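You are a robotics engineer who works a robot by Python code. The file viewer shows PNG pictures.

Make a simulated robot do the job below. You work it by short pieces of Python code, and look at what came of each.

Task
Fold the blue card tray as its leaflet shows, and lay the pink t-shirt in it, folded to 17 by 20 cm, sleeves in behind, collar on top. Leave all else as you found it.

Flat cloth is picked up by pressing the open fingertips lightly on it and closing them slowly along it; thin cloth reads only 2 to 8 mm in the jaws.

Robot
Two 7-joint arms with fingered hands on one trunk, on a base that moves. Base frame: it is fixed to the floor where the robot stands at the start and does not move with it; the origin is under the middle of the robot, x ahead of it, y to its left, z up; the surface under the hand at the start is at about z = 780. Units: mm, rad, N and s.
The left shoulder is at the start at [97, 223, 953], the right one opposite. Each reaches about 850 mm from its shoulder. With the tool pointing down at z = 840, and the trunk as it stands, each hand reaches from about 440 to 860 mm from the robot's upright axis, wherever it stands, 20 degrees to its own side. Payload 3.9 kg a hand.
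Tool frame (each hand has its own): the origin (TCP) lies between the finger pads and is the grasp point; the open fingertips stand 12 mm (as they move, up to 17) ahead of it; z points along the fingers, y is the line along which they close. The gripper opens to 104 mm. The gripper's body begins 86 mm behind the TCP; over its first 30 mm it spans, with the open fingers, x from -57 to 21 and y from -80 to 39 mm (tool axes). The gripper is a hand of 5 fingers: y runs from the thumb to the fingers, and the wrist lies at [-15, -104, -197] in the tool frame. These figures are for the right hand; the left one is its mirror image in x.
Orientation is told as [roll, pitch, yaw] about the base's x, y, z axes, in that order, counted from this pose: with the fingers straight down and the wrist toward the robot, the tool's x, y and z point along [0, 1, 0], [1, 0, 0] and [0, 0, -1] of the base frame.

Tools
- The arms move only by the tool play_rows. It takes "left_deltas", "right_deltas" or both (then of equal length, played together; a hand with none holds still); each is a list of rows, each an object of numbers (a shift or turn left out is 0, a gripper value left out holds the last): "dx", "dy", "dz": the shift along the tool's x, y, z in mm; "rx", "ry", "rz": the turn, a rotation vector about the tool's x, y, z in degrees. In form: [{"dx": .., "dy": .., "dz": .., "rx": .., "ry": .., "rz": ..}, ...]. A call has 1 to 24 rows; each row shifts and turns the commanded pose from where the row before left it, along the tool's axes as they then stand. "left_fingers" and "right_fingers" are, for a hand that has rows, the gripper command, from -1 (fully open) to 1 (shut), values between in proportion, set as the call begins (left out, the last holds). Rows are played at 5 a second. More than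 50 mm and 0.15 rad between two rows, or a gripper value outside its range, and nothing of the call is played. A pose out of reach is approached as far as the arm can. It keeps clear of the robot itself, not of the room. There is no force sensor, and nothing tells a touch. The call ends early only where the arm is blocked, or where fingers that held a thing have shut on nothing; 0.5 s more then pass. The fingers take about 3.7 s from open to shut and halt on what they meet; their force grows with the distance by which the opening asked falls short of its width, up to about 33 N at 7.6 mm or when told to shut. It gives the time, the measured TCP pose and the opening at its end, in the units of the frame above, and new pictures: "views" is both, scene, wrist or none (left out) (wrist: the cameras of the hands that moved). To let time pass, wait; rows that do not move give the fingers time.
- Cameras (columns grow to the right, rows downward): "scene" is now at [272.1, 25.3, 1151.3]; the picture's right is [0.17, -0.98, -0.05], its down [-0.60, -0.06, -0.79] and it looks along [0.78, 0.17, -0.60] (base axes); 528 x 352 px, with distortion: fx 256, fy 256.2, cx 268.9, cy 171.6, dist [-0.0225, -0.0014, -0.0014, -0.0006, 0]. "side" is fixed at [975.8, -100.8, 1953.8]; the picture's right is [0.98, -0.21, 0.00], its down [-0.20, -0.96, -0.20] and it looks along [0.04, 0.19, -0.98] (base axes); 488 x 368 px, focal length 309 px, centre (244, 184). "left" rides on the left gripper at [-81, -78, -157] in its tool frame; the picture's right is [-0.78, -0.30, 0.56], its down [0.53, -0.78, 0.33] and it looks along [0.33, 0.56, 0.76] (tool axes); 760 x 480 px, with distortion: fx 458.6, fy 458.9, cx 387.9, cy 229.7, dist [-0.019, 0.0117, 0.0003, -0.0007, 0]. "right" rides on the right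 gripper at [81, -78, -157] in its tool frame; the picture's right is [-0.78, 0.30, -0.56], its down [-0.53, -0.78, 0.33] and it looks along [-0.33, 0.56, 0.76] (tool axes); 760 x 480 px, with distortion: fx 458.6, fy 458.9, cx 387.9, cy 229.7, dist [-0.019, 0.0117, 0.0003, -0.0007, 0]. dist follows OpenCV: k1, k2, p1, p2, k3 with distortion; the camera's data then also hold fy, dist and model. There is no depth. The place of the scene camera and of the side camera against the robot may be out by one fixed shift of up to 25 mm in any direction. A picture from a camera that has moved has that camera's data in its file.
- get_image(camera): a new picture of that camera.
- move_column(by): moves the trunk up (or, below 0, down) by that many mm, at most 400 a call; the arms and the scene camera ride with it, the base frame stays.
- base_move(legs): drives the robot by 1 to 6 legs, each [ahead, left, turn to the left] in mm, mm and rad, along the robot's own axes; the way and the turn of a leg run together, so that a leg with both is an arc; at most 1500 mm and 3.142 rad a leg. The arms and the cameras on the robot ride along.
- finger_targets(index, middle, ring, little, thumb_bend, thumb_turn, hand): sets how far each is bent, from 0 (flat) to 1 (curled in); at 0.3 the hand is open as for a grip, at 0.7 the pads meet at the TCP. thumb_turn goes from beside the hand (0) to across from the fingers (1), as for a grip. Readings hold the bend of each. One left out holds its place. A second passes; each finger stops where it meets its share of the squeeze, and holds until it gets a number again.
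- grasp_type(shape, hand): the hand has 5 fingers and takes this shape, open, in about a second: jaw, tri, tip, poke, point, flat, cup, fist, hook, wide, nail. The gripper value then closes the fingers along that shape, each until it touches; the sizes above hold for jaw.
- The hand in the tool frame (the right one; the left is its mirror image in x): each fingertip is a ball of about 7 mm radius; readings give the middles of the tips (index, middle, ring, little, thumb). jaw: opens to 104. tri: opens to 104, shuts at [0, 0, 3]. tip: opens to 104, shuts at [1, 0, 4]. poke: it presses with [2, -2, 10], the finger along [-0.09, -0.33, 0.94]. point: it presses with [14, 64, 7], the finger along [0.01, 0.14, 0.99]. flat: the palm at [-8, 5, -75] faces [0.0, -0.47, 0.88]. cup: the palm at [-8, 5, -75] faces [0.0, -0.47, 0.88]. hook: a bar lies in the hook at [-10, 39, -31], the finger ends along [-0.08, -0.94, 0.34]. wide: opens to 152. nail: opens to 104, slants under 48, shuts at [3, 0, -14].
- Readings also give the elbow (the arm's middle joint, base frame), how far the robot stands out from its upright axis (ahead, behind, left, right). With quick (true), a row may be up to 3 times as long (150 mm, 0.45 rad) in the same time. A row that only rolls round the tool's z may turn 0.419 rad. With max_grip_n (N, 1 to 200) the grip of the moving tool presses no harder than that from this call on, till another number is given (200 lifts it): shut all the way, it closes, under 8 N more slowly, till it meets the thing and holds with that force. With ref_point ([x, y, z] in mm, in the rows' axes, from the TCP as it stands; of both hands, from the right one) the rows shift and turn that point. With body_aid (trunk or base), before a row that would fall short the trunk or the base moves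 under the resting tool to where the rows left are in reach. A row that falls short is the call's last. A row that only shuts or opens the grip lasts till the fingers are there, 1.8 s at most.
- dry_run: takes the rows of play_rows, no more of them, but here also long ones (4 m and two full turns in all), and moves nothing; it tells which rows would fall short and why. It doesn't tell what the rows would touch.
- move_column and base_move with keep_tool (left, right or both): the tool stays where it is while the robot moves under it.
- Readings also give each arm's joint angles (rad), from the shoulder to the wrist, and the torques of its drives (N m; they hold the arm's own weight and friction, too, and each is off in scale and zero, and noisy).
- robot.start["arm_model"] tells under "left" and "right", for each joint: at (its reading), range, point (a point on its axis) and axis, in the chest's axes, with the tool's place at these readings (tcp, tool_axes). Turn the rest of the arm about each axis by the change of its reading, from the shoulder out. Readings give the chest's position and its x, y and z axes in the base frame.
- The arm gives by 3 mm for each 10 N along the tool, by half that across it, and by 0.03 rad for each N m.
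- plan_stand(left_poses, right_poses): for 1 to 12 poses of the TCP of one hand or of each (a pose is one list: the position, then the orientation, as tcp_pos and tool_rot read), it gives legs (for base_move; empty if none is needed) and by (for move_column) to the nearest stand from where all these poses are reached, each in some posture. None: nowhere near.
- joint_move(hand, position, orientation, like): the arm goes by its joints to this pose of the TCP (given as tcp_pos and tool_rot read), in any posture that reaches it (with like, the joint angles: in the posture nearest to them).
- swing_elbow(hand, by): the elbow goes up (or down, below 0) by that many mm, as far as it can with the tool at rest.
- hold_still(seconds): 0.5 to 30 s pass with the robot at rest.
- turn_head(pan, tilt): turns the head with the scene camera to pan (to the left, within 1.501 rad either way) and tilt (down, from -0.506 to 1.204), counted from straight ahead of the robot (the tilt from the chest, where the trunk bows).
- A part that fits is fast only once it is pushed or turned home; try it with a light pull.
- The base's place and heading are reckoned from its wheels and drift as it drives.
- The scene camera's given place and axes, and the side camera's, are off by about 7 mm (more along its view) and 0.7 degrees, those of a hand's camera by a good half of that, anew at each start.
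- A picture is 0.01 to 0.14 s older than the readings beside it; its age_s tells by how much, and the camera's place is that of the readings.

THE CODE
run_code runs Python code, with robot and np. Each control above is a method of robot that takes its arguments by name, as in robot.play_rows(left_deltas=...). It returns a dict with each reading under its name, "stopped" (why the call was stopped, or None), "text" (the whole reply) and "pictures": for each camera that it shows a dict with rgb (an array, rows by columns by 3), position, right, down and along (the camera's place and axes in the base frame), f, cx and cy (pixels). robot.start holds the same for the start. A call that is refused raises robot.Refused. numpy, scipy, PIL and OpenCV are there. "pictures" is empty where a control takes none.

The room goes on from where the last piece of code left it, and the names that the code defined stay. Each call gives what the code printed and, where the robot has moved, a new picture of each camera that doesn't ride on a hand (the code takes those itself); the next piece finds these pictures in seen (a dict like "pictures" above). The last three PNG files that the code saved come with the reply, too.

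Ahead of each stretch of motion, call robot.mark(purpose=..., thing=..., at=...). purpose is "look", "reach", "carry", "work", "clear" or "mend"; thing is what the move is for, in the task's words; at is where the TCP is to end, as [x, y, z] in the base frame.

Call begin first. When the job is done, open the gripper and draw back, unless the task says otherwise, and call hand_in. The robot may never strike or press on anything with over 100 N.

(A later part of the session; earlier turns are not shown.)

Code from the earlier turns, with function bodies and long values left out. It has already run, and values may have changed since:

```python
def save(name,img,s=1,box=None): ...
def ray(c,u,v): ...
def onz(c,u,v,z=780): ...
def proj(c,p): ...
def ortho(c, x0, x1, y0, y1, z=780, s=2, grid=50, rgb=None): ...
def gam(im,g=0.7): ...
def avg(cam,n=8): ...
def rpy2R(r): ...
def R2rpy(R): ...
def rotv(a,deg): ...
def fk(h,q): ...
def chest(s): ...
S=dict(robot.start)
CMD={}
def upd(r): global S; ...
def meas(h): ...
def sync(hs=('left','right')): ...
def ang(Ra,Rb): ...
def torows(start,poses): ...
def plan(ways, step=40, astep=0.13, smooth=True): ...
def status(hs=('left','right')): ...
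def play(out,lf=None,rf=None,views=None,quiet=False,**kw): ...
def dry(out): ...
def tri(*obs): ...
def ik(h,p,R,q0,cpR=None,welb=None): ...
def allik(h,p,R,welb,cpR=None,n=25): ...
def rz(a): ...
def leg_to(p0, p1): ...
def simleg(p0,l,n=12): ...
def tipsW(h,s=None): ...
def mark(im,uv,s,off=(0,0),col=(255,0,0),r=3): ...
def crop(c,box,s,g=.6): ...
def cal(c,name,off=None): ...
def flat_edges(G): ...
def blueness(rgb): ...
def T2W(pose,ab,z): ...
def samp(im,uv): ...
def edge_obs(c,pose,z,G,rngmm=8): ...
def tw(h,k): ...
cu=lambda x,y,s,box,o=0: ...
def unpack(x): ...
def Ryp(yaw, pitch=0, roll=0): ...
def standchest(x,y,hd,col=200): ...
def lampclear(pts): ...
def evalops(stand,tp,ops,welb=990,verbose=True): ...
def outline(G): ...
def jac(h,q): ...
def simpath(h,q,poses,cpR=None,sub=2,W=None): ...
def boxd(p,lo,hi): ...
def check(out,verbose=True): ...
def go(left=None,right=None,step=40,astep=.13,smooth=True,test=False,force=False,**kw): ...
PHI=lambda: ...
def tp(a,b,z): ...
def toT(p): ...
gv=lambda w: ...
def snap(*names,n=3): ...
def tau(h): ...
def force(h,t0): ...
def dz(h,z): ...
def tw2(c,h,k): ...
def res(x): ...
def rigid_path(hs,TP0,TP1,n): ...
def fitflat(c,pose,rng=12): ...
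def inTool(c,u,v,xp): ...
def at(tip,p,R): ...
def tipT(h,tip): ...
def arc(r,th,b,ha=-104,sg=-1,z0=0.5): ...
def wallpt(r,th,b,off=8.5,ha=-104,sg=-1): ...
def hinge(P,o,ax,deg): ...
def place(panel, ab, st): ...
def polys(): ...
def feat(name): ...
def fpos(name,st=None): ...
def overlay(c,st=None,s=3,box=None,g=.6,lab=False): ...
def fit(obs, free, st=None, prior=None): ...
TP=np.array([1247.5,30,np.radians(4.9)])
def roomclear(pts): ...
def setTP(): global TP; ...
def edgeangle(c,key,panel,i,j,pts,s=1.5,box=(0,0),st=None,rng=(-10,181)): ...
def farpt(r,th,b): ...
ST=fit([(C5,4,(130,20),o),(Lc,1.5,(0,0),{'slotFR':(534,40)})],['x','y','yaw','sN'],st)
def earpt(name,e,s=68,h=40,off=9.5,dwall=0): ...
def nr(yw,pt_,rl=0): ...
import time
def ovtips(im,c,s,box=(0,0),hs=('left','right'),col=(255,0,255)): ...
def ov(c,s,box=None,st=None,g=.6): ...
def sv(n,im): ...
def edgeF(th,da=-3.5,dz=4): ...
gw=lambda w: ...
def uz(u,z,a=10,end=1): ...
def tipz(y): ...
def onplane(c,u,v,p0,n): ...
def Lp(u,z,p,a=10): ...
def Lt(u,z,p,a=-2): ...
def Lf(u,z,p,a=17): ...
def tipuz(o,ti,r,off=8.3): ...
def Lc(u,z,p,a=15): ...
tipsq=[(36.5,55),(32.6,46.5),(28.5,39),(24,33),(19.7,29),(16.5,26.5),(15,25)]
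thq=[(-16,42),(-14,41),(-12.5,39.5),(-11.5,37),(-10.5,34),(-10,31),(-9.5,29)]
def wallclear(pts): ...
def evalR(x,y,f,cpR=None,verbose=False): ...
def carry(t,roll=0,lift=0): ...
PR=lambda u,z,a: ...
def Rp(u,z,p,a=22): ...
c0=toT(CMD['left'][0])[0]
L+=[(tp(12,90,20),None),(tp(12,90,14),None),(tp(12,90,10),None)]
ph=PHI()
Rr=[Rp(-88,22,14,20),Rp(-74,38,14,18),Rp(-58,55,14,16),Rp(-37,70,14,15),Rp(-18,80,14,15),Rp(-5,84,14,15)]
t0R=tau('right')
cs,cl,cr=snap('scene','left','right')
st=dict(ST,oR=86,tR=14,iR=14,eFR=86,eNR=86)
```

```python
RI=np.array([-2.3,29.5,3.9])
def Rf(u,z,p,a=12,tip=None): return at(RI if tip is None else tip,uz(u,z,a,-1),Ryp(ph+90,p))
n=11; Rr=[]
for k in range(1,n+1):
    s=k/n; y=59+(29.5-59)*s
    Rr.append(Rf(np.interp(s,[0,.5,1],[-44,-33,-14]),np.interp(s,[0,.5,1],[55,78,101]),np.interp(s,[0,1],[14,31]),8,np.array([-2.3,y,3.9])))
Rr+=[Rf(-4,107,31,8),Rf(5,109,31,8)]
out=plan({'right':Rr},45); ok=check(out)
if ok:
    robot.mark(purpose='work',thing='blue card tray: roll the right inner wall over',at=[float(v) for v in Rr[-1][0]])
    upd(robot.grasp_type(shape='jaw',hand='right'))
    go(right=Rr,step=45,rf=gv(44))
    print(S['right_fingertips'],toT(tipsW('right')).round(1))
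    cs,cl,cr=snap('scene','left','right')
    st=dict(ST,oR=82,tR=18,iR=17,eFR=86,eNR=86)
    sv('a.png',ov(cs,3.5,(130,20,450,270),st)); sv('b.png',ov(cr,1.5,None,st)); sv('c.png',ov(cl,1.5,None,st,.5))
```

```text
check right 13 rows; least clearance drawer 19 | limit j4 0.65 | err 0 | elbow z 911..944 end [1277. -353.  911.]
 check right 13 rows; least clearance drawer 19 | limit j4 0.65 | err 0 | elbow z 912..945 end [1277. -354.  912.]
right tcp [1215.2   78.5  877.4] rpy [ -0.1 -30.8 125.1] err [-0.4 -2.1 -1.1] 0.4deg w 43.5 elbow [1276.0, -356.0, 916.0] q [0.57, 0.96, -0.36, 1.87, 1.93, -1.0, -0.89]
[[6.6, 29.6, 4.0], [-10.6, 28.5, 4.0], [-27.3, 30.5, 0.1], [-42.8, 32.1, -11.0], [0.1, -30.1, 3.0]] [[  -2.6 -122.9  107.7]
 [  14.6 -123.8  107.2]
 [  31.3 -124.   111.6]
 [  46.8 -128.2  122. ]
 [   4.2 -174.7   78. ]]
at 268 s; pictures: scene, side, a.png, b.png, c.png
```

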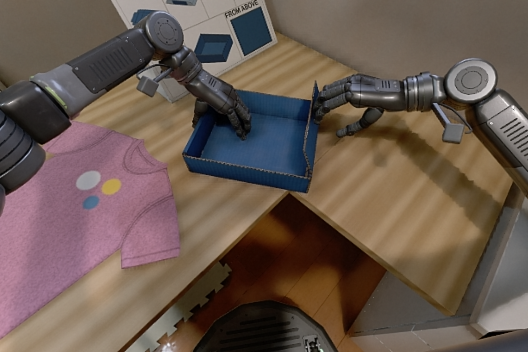

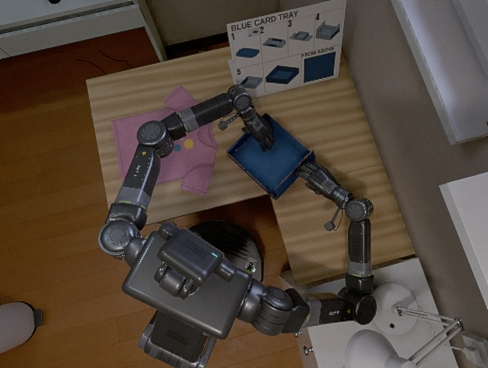

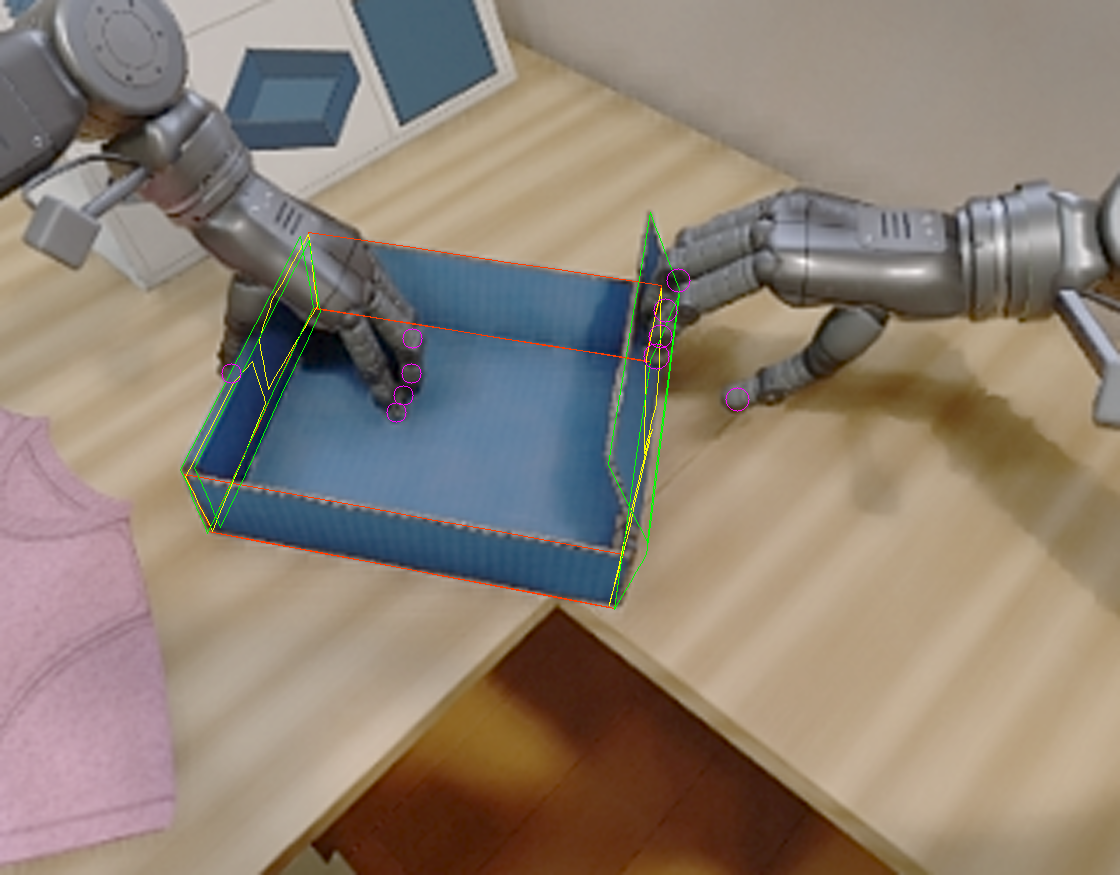

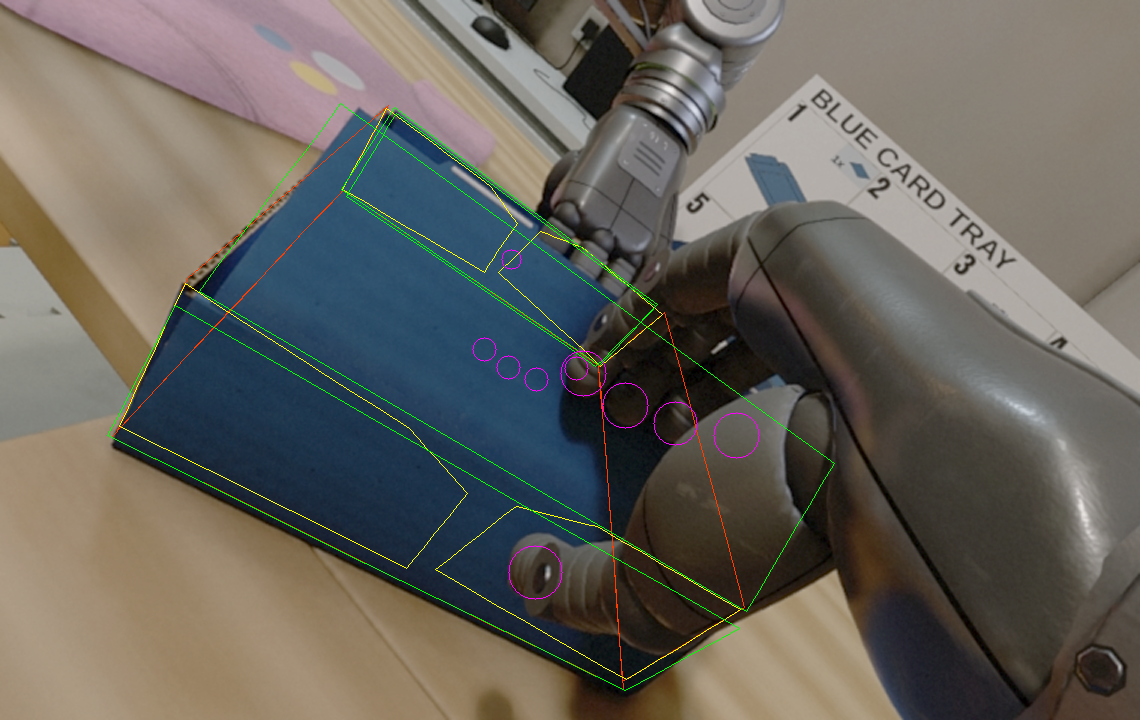

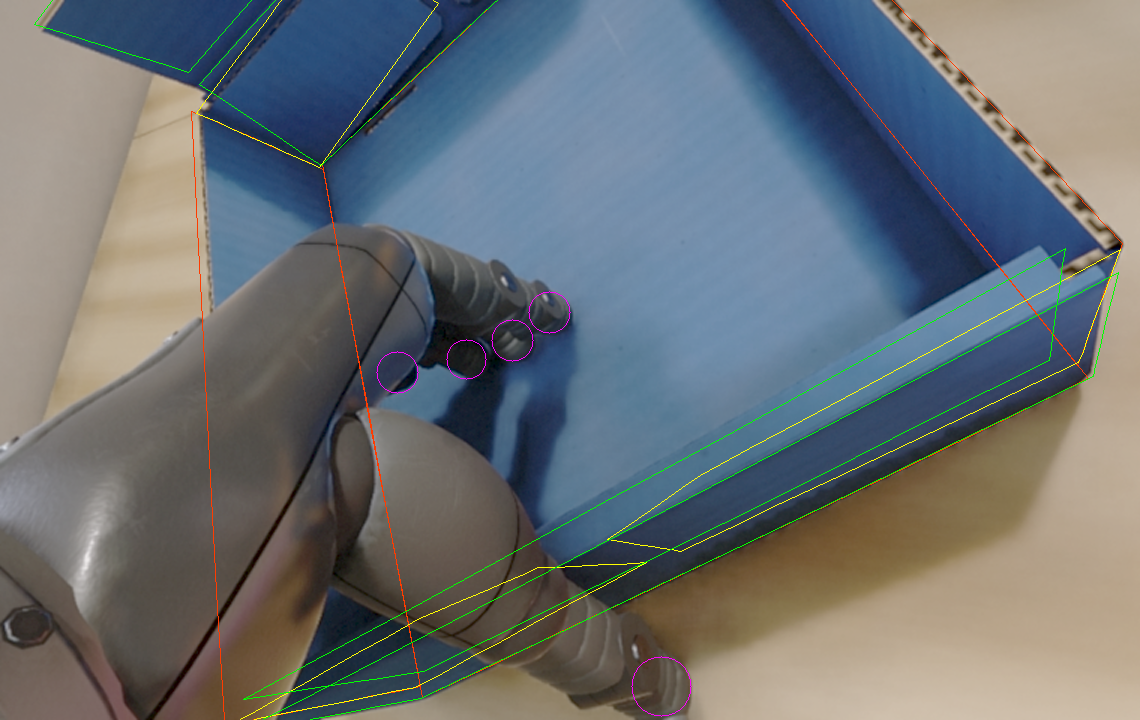

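```python
Rr=[]
for o,ti,r,p in [(84.5,31,45,31),(85,45,43.5,31),(85,60,41.8,31),(85,75,40,30),(85,90,38.6,27),(85,104,37.4,23),(85,118,36.5,18)]:
    u,z=tipuz(o,ti,r); z-=np.interp(ti,[60,118],[0,2.5]); Rr.append(Rf(u,z,p,8)); print(ti,round(u),round(z),toT(Rr[-1][0]+Rr[-1][1]@np.array([0,-30,3])).round(0))
go(right=Rr[:5],step=9)
cs,cl=snap('scene','left')
st=dict(ST,oR=85,tR=47,iR=43,eFR=86,eNR=86)
sv('a.png',ov(cs,3.5,(130,20,450,270),st)); sv('c.png',ov(cl,3,(0,0,400,200),st,.45)); cr=snap('right'); sv('b.png',ov(cr,1.5,None,st))
```

```text
31 7 115 [[   6. -171.   85.]]
45 18 110 [[   6. -160.   80.]]
60 27 101 [[   6. -151.   72.]]
75 33 91 [[   6. -146.   62.]]
90 37 80 [[   6. -143.   54.]]
104 38 69 [[   6. -144.   47.]]
118 37 59 [[   6. -146.   42.]]
 check right 9 rows; least clearance drawer 10 | limit j4 0.65 | err 0 | elbow z 903..916 end [1277. -327.  905.]
 check right 9 rows; least clearance drawer 10 | limit j4 0.65 | err 0 | elbow z 903..916 end [1277. -327.  905.]
Traceback (most recent call last):
  File "code139", line 4, in <module>
    go(right=Rr[:5],step=9)
    ~~^^^^^^^^^^^^^^^^^^^^^
  File "code20", line 26, in go
    if not ok and not force: check(out); raise RuntimeError('check failed')
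                                         ^^^^^^^^^^^^^^^^^^^^^^^^^^^^^^^^^^
RuntimeError: check failed
at 268 s; pictures: none, as the robot has not moved
```

```python
c_keep=CMD['right']
upd(robot.swing_elbow(hand='right',by=40)); status()
go(right=Rr[:5],step=9)
cs,cl,cr=snap('scene','left','right')
st=dict(ST,oR=85,tR=47,iR=43,eFR=86,eNR=86)
print(toT(tipsW('right')).round(1))
sv('a.png',ov(cs,3.5,(130,20,450,270),st)); sv('c.png',ov(cl,3,(0,0,400,200),st,.45)); sv('b.png',ov(cr,1.5,None,st))
```

```text
left tcp [1084.4  282.5  799.1] rpy [  0.4   3.7 -53.6] err [ 0.4 -0.6  7.7] 1.3deg w 96.5 elbow [752.0, 270.0, 1009.0] q [1.46, 0.3, -1.35, 1.03, 1.84, -1.36, -1.25]
right tcp [1214.8   78.8  877.7] rpy [ -0.1 -30.8 125.1] err [-0.8 -1.8 -0.8] 0.4deg w 44.0 elbow [1293.0, -366.0, 954.0] q [0.7, 1.09, -0.58, 1.87, 2.08, -0.87, -0.97]
 check right 9 rows; least clearance drawer 45 | limit j4 0.65 | err 0 | elbow z 938..953 end [1295. -335.  939.]
right tcp [1196.9  105.2  852.5] rpy [ -0.5 -27.1 125.2] err [-1.1 -0.8  1.1] 0.5deg w 44.0 elbow [1294.0, -337.0, 944.0] q [0.78, 1.0, -0.7, 1.85, 1.92, -0.84, -0.86]
[[  -2.4  -89.8   81. ]
 [  14.9  -89.4   81.3]
 [  31.4  -90.7   85.1]
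 [  46.9  -94.2   95.9]
 [   4.5 -143.4   54.7]]
at 272 s; pictures: scene, side, a.png, c.png, b.png
```

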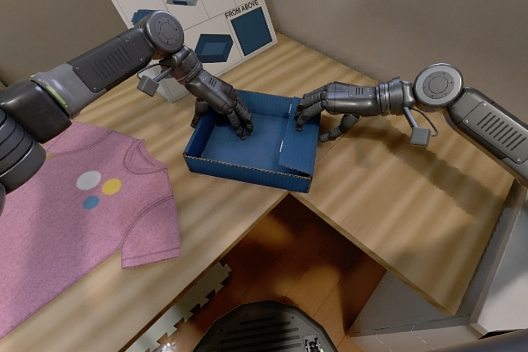

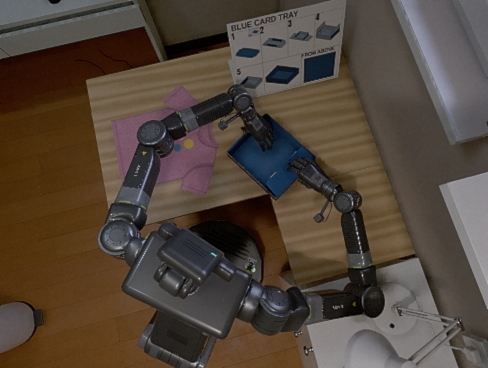

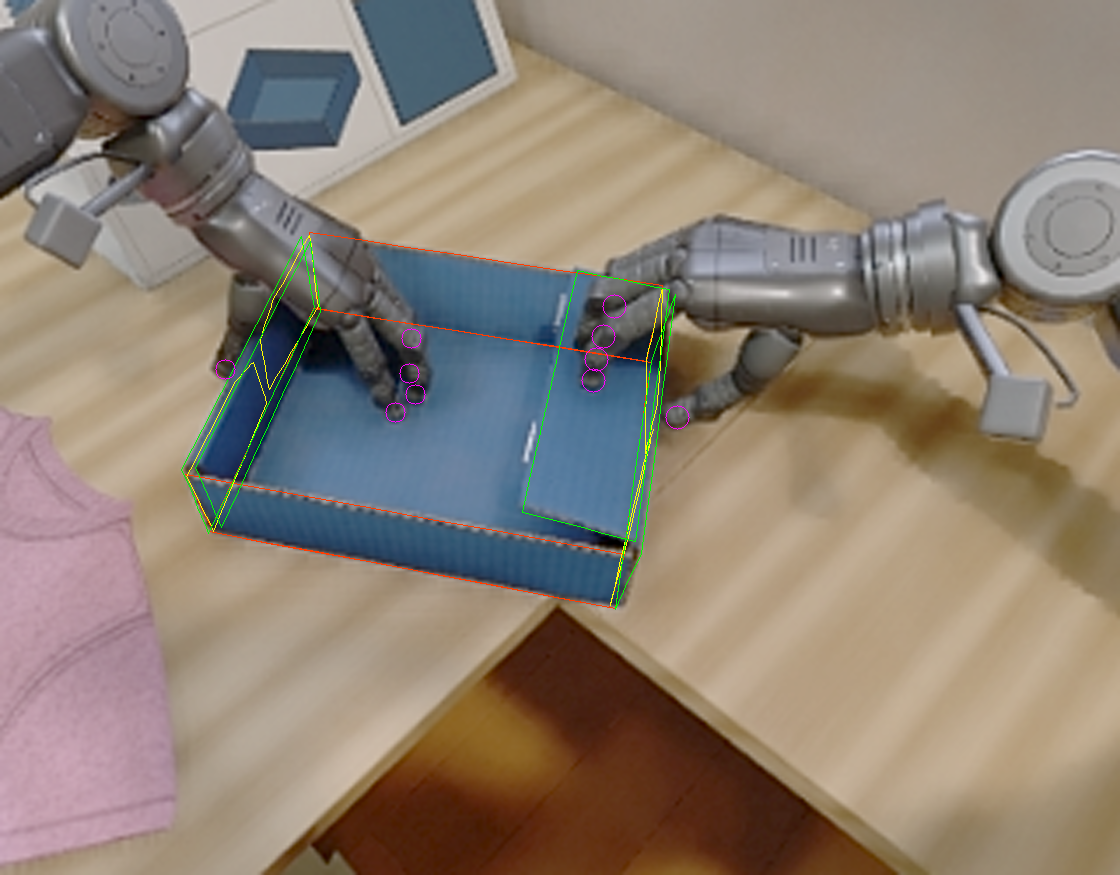

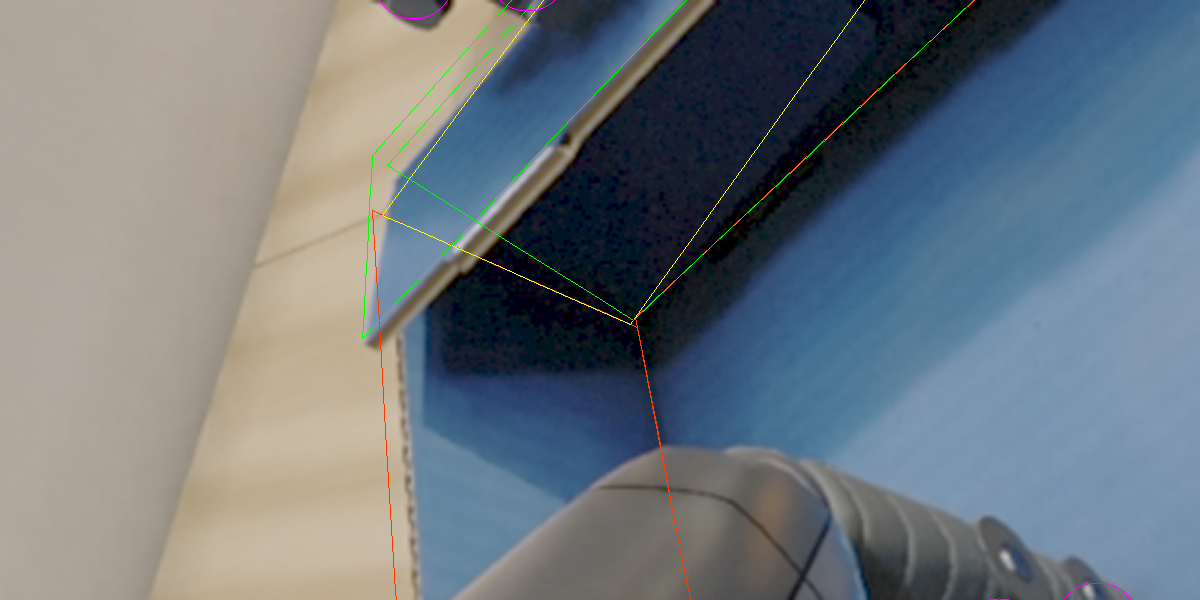

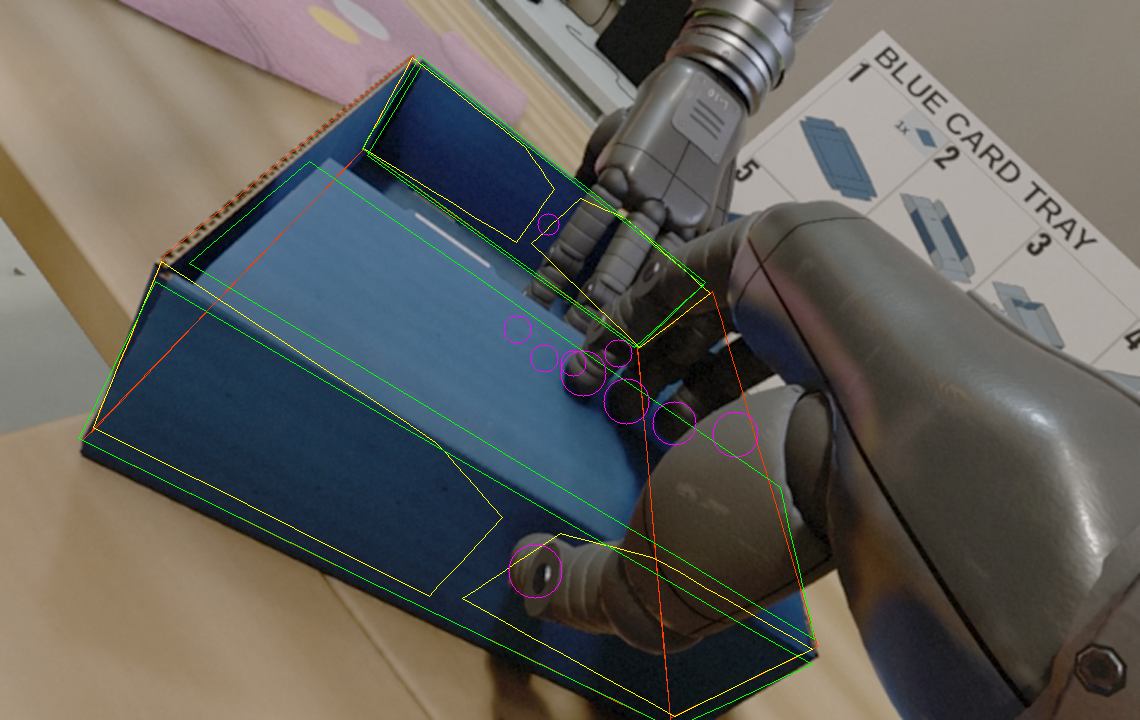

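```python
ST['x']+=np.sin(TP[2])*2; ST['y']-=np.cos(TP[2])*2; setTP()
Rr=[]
for o,ti,r,p in [(85,104,38,23),(85.5,118,37,18)]:
    u,z=tipuz(o,ti,r); z-=np.interp(ti,[60,118],[0,2.5]); Rr.append(Rf(u,z,p,8))
go(right=Rr,step=7)
ez=(meas('right')[0]-CMD['right'][0])[2]; print(ez,toT(tipsW('right')).round(1))
cs,cl,cr=snap('scene','left','right')
st=dict(ST,oR=87,tR=60,iR=55,eFR=88,eNR=88)
sv('a.png',ov(cs,3.5,(130,20,450,270),st)); sv('c.png',ov(cl,3,(0,0,400,200),st,.45)); sv('b.png',ov(cr,1.5,None,st))
```

```text
check right 4 rows; least clearance drawer 51 | limit j4 0.67 | err 0 | elbow z 944..950 end [1302. -319.  950.]
right tcp [1198.1  104.4  835.8] rpy [ -0.3 -18.2 125.2] err [-1.  -0.   1.1] 0.5deg w 43.5 elbow [1300.0, -320.0, 951.0] q [0.89, 0.98, -0.8, 1.85, 1.75, -0.93, -0.71]
1.0782851381837872 [[  -1.9  -88.    59.8]
 [  15.4  -87.5   60. ]
 [  32.   -88.1   64. ]
 [  47.4  -90.    75.1]
 [   5.  -145.    42.1]]
at 274 s; pictures: scene, side, a.png, c.png, b.png
```

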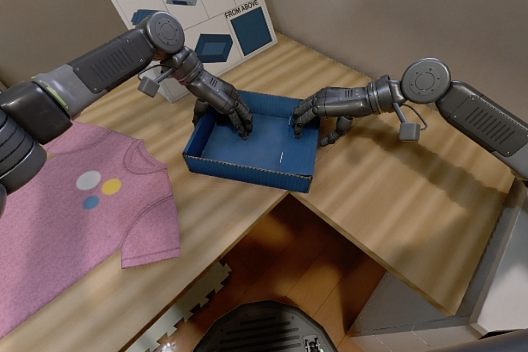

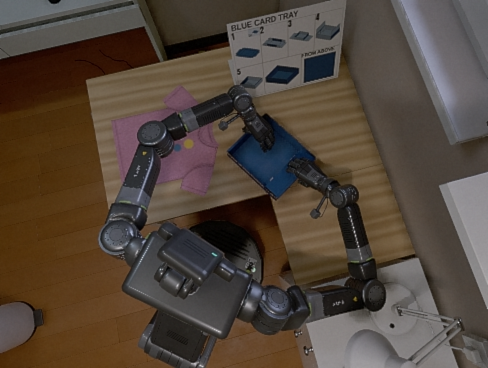

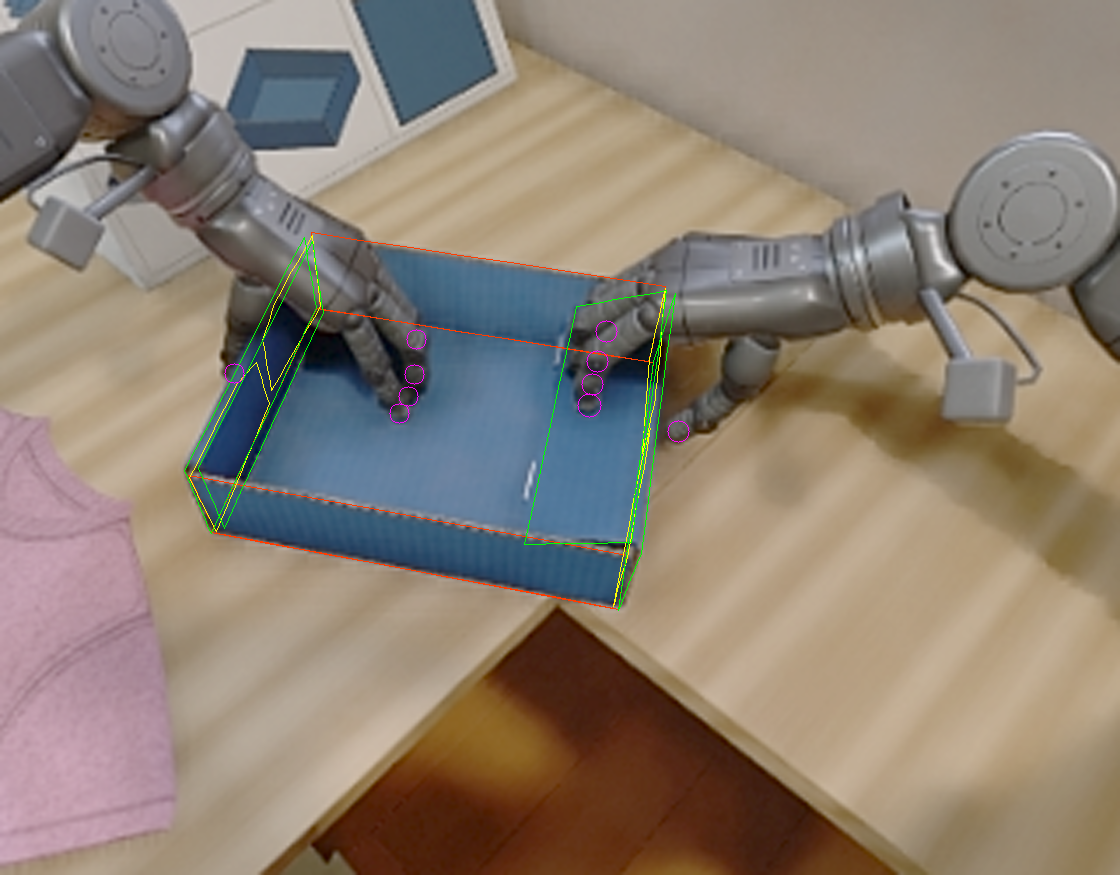

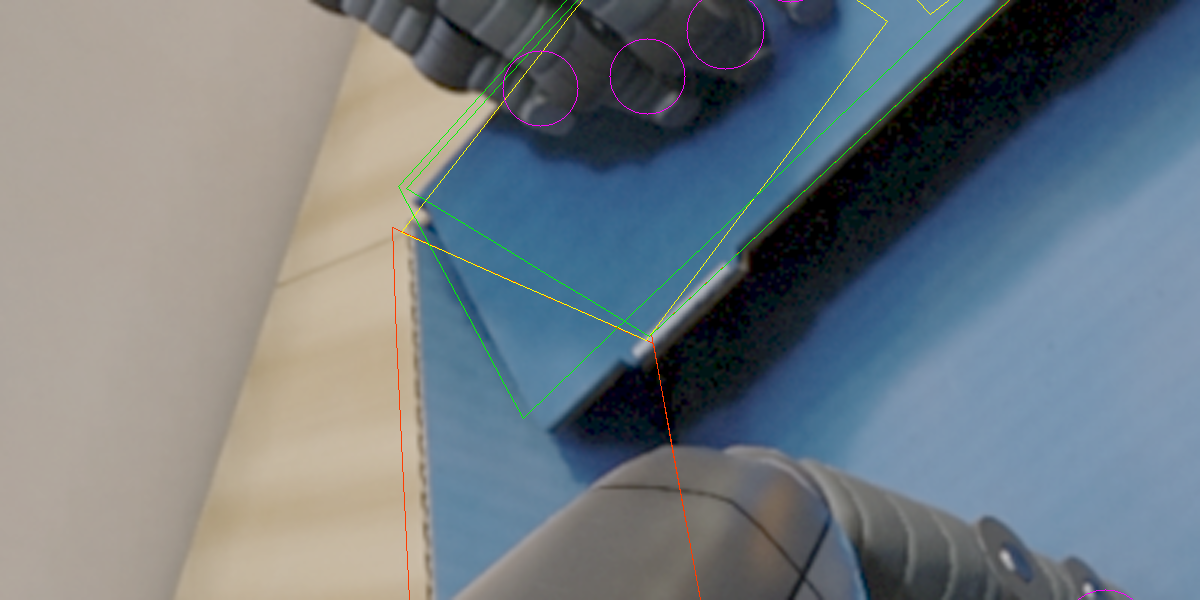

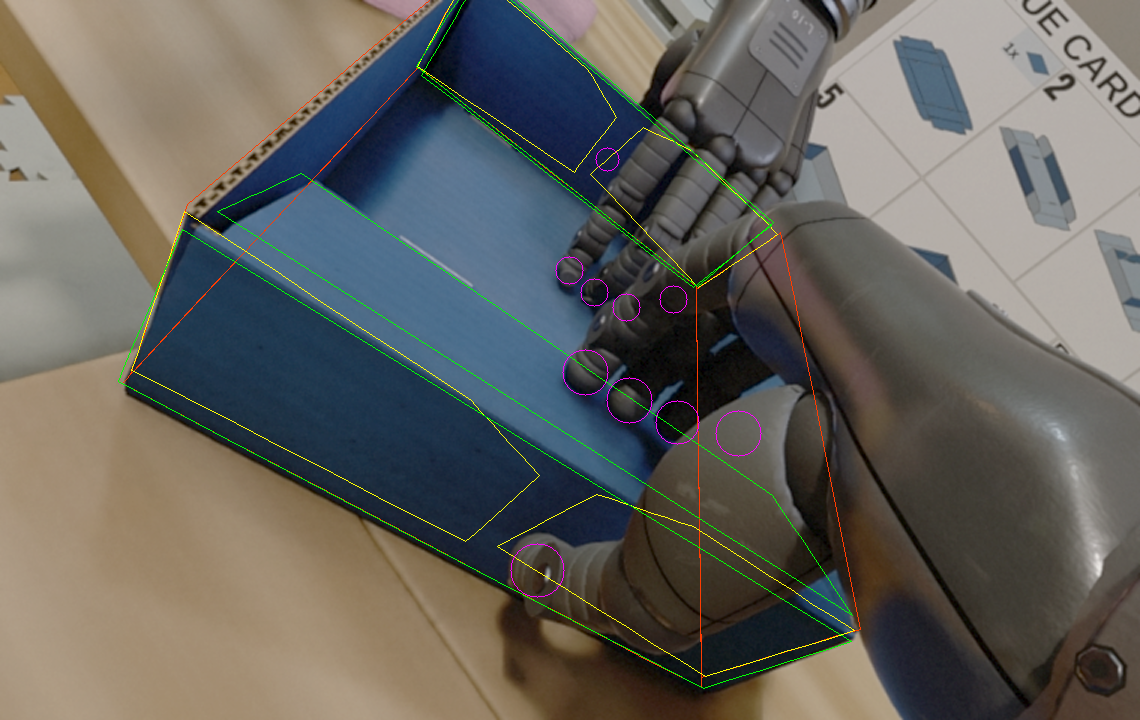

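```python
Rr=[]
for (u,z),(ut,zt) in zip(tipsq,thq):
    p=np.degrees(np.arctan2(z-zt,u-ut)); Rr.append(at(np.array([0,0,3.4]),uz((u+ut)/2-1,(z+zt)/2,8,-1),Ryp(ph+90,p)))
go(right=Rr,step=14,astep=.149,rf=1)
print(S['right_fingertips'])
tt=np.array([0,-9,2.]); pt=CMD['right'][0]+CMD['right'][1]@tt
go(right=[(None,None),(None,None),at(tt,pt+[0,0,.5],Ryp(ph+90,-3)),at(tt,pt+[0,0,1],Ryp(ph+90,3))],astep=.06,rf=1)
print(S['right_fingertips'])
upd(robot.hold_still(seconds=0.6)); print(S['right_fingertips'],toT(tipsW('right')).round(1))
cs,cl,cr=snap('scene','left','right')
sv('a.png',crop(cs,(170,60,370,210),5,.5)); sv('c.png',crop(cl,(0,0,400,200),3,.45)); sv('b.png',crop(cr,(0,0,760,480),1.5,.5))
```

```text
check right 7 rows; least clearance drawer 61 | limit j4 0.68 | err 0 | elbow z 953..971 end [1308. -244.  970.]
right tcp [1203.6   99.5  813.1] rpy [ -0.1   9.2 125.1] err [-1.  -0.9  1.3] 0.4deg w 30.0 elbow [1307.0, -244.0, 969.0] q [1.16, 0.81, -1.02, 1.8, 1.42, -1.33, -0.38]
[[6.6, 23.0, 3.8], [-10.9, 26.9, 3.6], [-27.1, 24.2, -0.3], [-42.6, 25.0, -12.5], [-0.4, -12.4, 3.0]]
 check right 6 rows; least clearance drawer 65 | limit j6 0.68 | err 0 | elbow z 958..967 end [1307. -284.  958.]
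right tcp [1204.9   97.5  813.2] rpy [  0.1  -2.5 124.9] err [ 0.1 -2.7 -1.5] 0.5deg w 24.0 elbow [1306.0, -285.0, 959.0] q [1.03, 0.91, -0.92, 1.83, 1.53, -1.14, -0.5]
[[6.1, 21.8, 4.1], [-10.9, 22.4, 2.6], [-28.3, 20.8, -0.2], [-43.6, 22.3, -12.3], [-0.5, -8.3, 1.1]]
[[7.3, 20.9, 3.6], [-10.9, 22.4, 2.6], [-26.8, 21.4, 0.2], [-43.6, 22.3, -12.3], [-0.5, -8.3, 1.1]] [[  -0.5 -105.8   29.3]
 [  17.6 -104.3   30.3]
 [  33.6 -105.3   32.6]
 [  50.4 -105.    45.1]
 [   7.3 -135.1   30.4]]
at 282 s; pictures: scene, side, a.png, c.png, b.png
```

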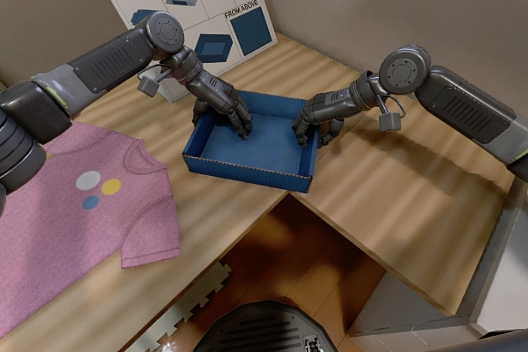

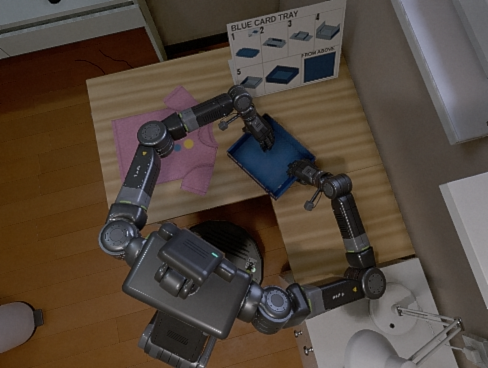

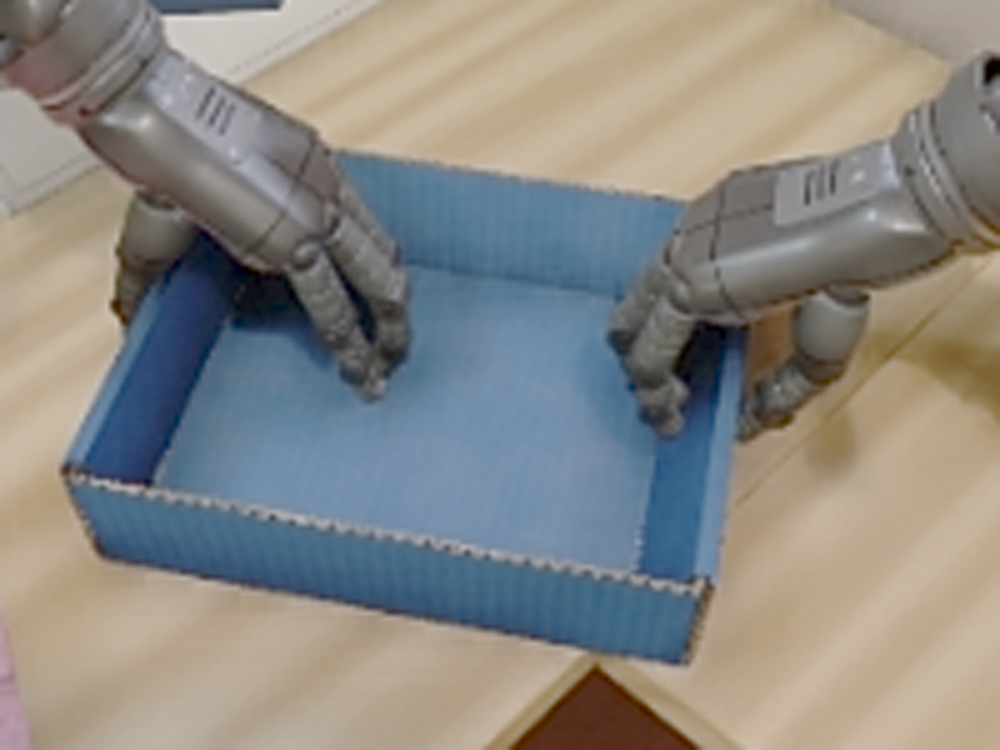

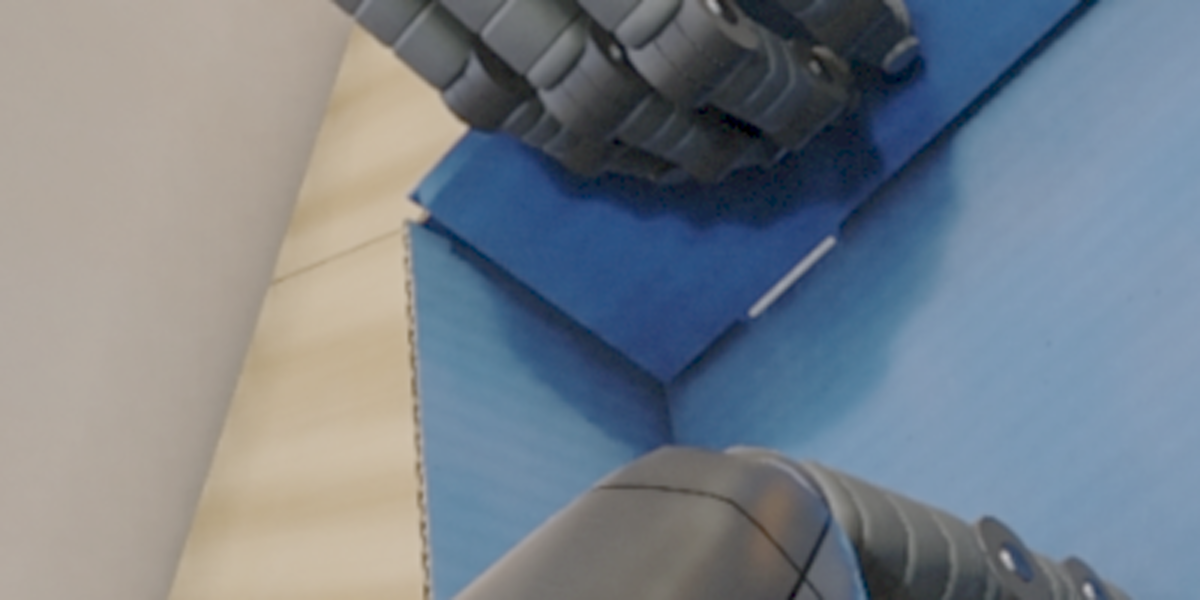

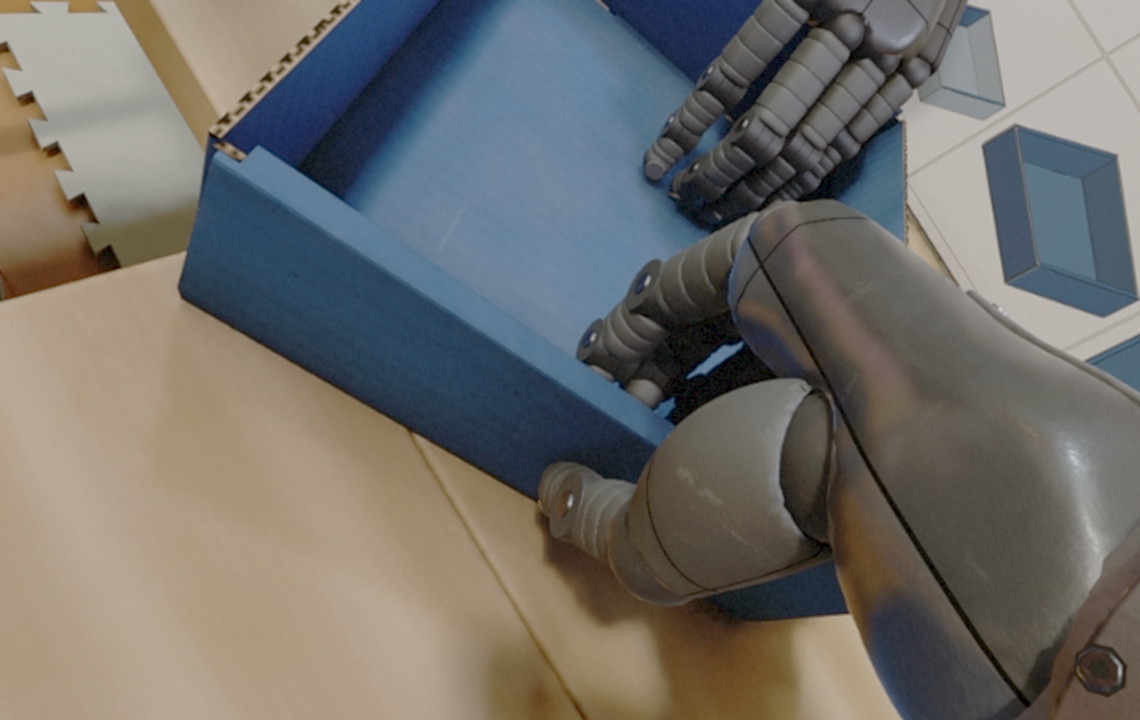

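```python
nb=np.array([np.sin(TP[2]),-np.cos(TP[2]),0])
go(right=[at(tt,pt+[0,0,1.5]+nb*1,Ryp(ph+90,7)),at(tt,pt+[0,0,2]+nb*2,Ryp(ph+90,11)),(None,None),(None,None)],astep=.08,rf=1)
print(S['right_fingertips'],toT(tipsW('right')).round(1))
time.sleep(1.0)
cs,cl,cr=snap('scene','left','right')
sv('a.png',crop(cs,(170,60,370,210),5,.5)); sv('c.png',crop(cl,(0,0,400,200),3,.45)); sv('b.png',crop(cr,(0,0,760,480),1.5,.5))
```

```text
check right 4 rows; least clearance drawer 58 | limit j4 0.68 | err 0 | elbow z 951..954 end [1304. -309.  951.]
right tcp [1206.1   94.6  812. ] rpy [  0.1 -10.4 125.3] err [-0.1 -3.6 -4.9] 0.8deg w 15.5 elbow [1304.0, -311.0, 957.0] q [0.95, 0.98, -0.88, 1.84, 1.66, -1.0, -0.64]
[[4.4, 14.6, 3.1], [-11.1, 15.8, 2.3], [-27.6, 16.2, -0.3], [-43.0, 19.2, -11.0], [0.7, -2.6, -0.2]] [[   1.3 -115.1   30.2]
 [  16.8 -113.9   31.2]
 [  33.3 -113.8   33.8]
 [  48.7 -112.6   44.8]
 [   5.2 -132.5   30.3]]
at 289 s; pictures: scene, side, a.png, c.png, b.png
```

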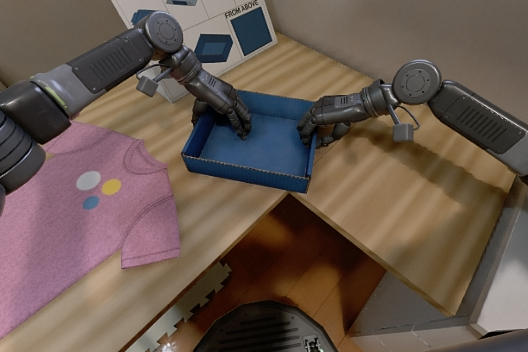

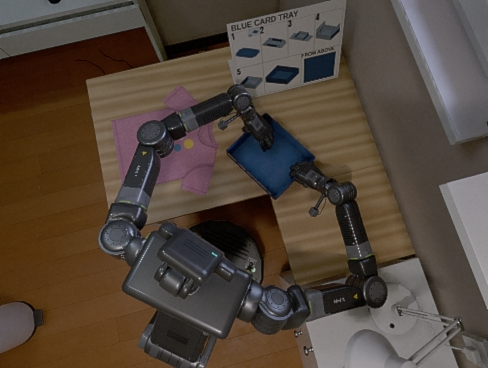

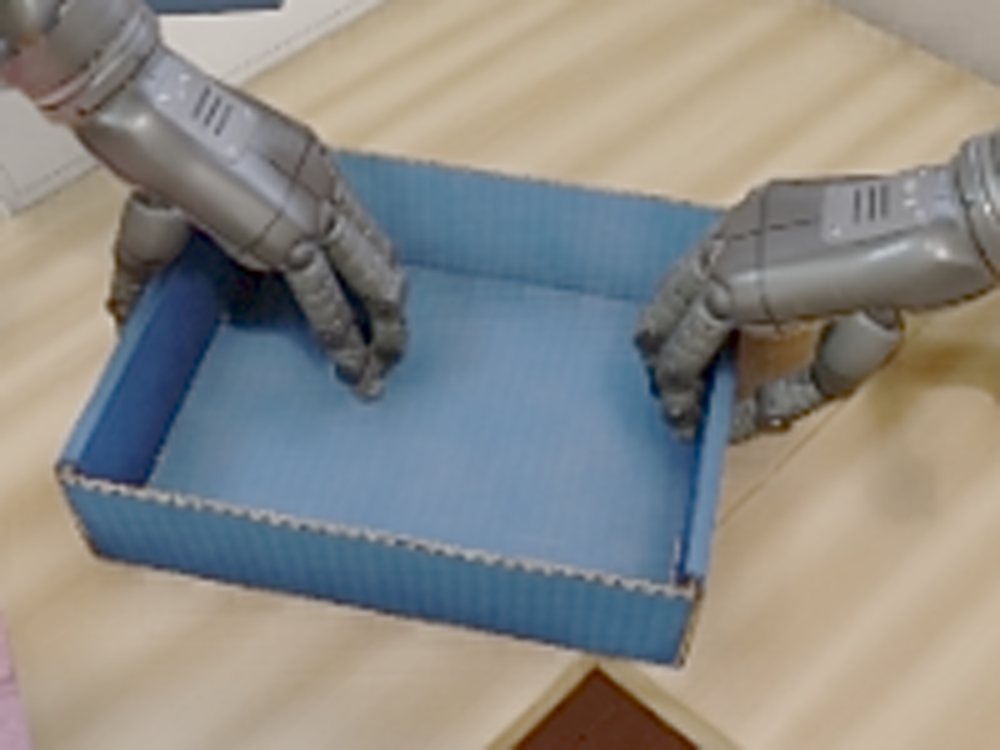

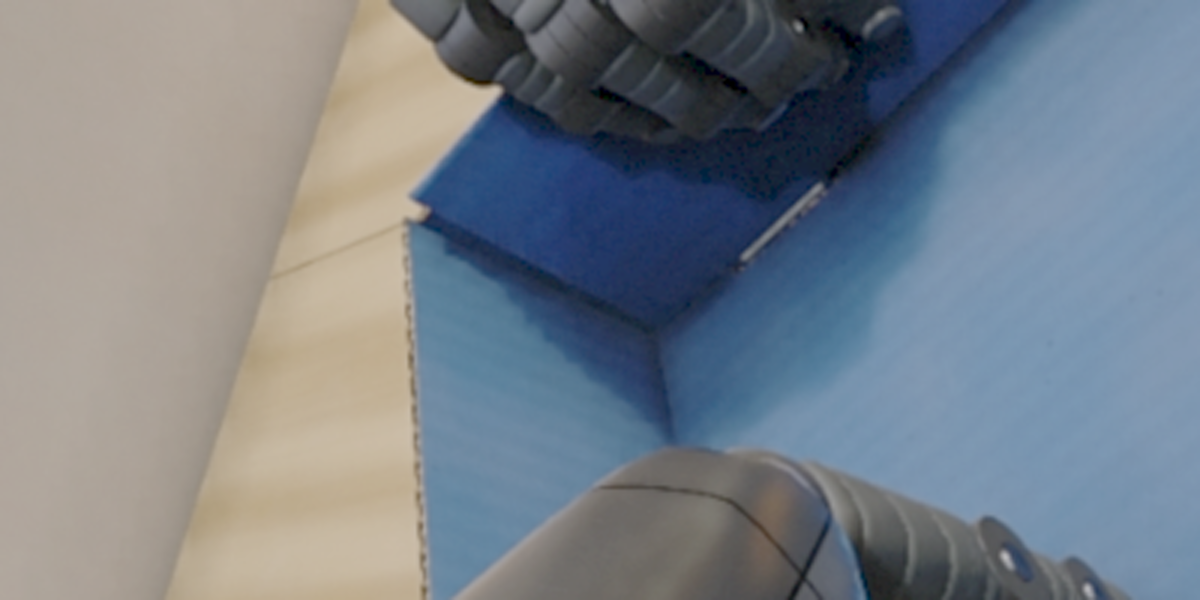

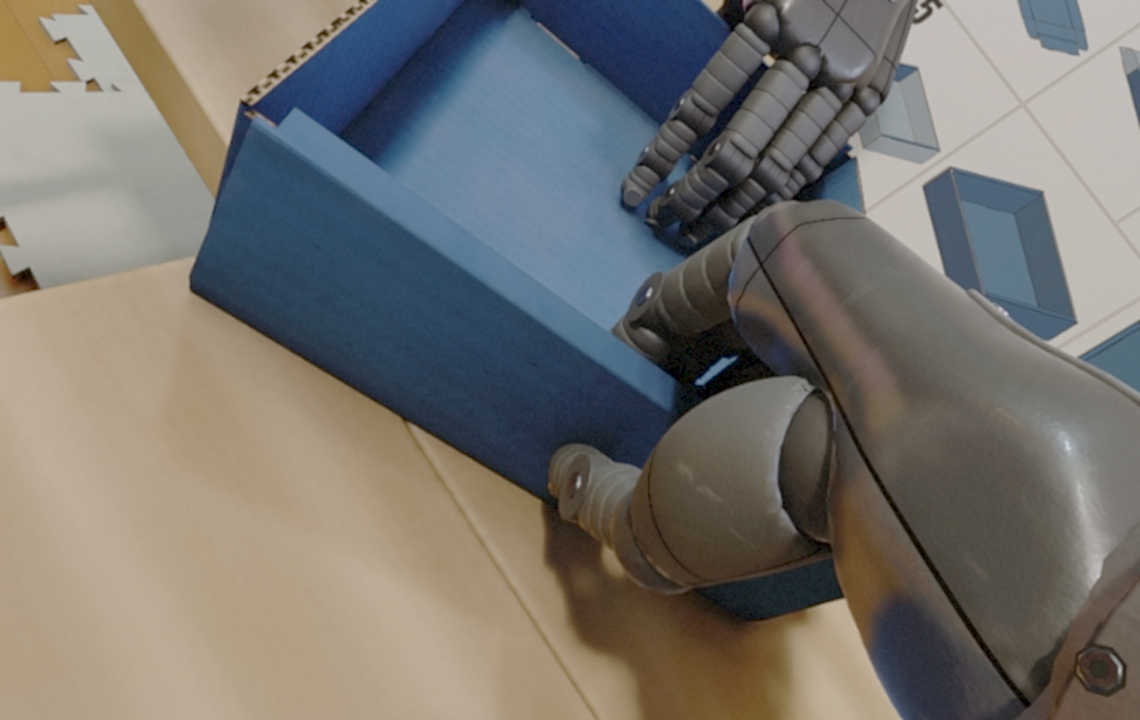

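```python
cc=np.array([0,6,2.]); c0=CMD['right'][0]+CMD['right'][1]@cc
robot.mark(purpose='work',thing='blue card tray: press the right tabs home',at=[float(v) for v in c0-[0,0,13]])
go(right=[at(cc,c0-[0,0,6]-nb*1.5,Ryp(ph+90,3)),at(cc,c0-[0,0,14]-nb*2.5,Ryp(ph+90,-7))],astep=.07,step=3,rf=1)
print(S['right_fingertips'],toT(tipsW('right')).round(1))
cs,cl,cr=snap('scene','left','right')
sv('a.png',crop(cs,(170,60,370,210),5,.5)); sv('c.png',crop(cl,(0,0,400,200),3,.45)); sv('b.png',crop(cr,(0,0,760,480),1.5,.5))
```

```text
check right 5 rows; least clearance drawer 65 | limit j4 0.69 | err 0 | elbow z 957..965 end [1309. -252.  965.]
right tcp [1205.4   97.3  811.2] rpy [ -0.4   6.9 124.9] err [ 0.9 -3.4  6.4] 0.5deg w 15.5 elbow [1308.0, -254.0, 969.0] q [1.14, 0.84, -1.02, 1.8, 1.44, -1.28, -0.41]
[[7.1, 13.6, 2.6], [-10.0, 14.7, 0.4], [-27.7, 13.9, -1.3], [-41.8, 17.1, -11.8], [1.5, -5.0, 0.9]] [[  -0.3 -114.2   25.5]
 [  16.8 -112.7   27.7]
 [  34.5 -113.3   29.6]
 [  48.5 -108.8   39.8]
 [   5.4 -132.4   29.5]]
at 292 s; pictures: scene, side, a.png, c.png, b.png
```

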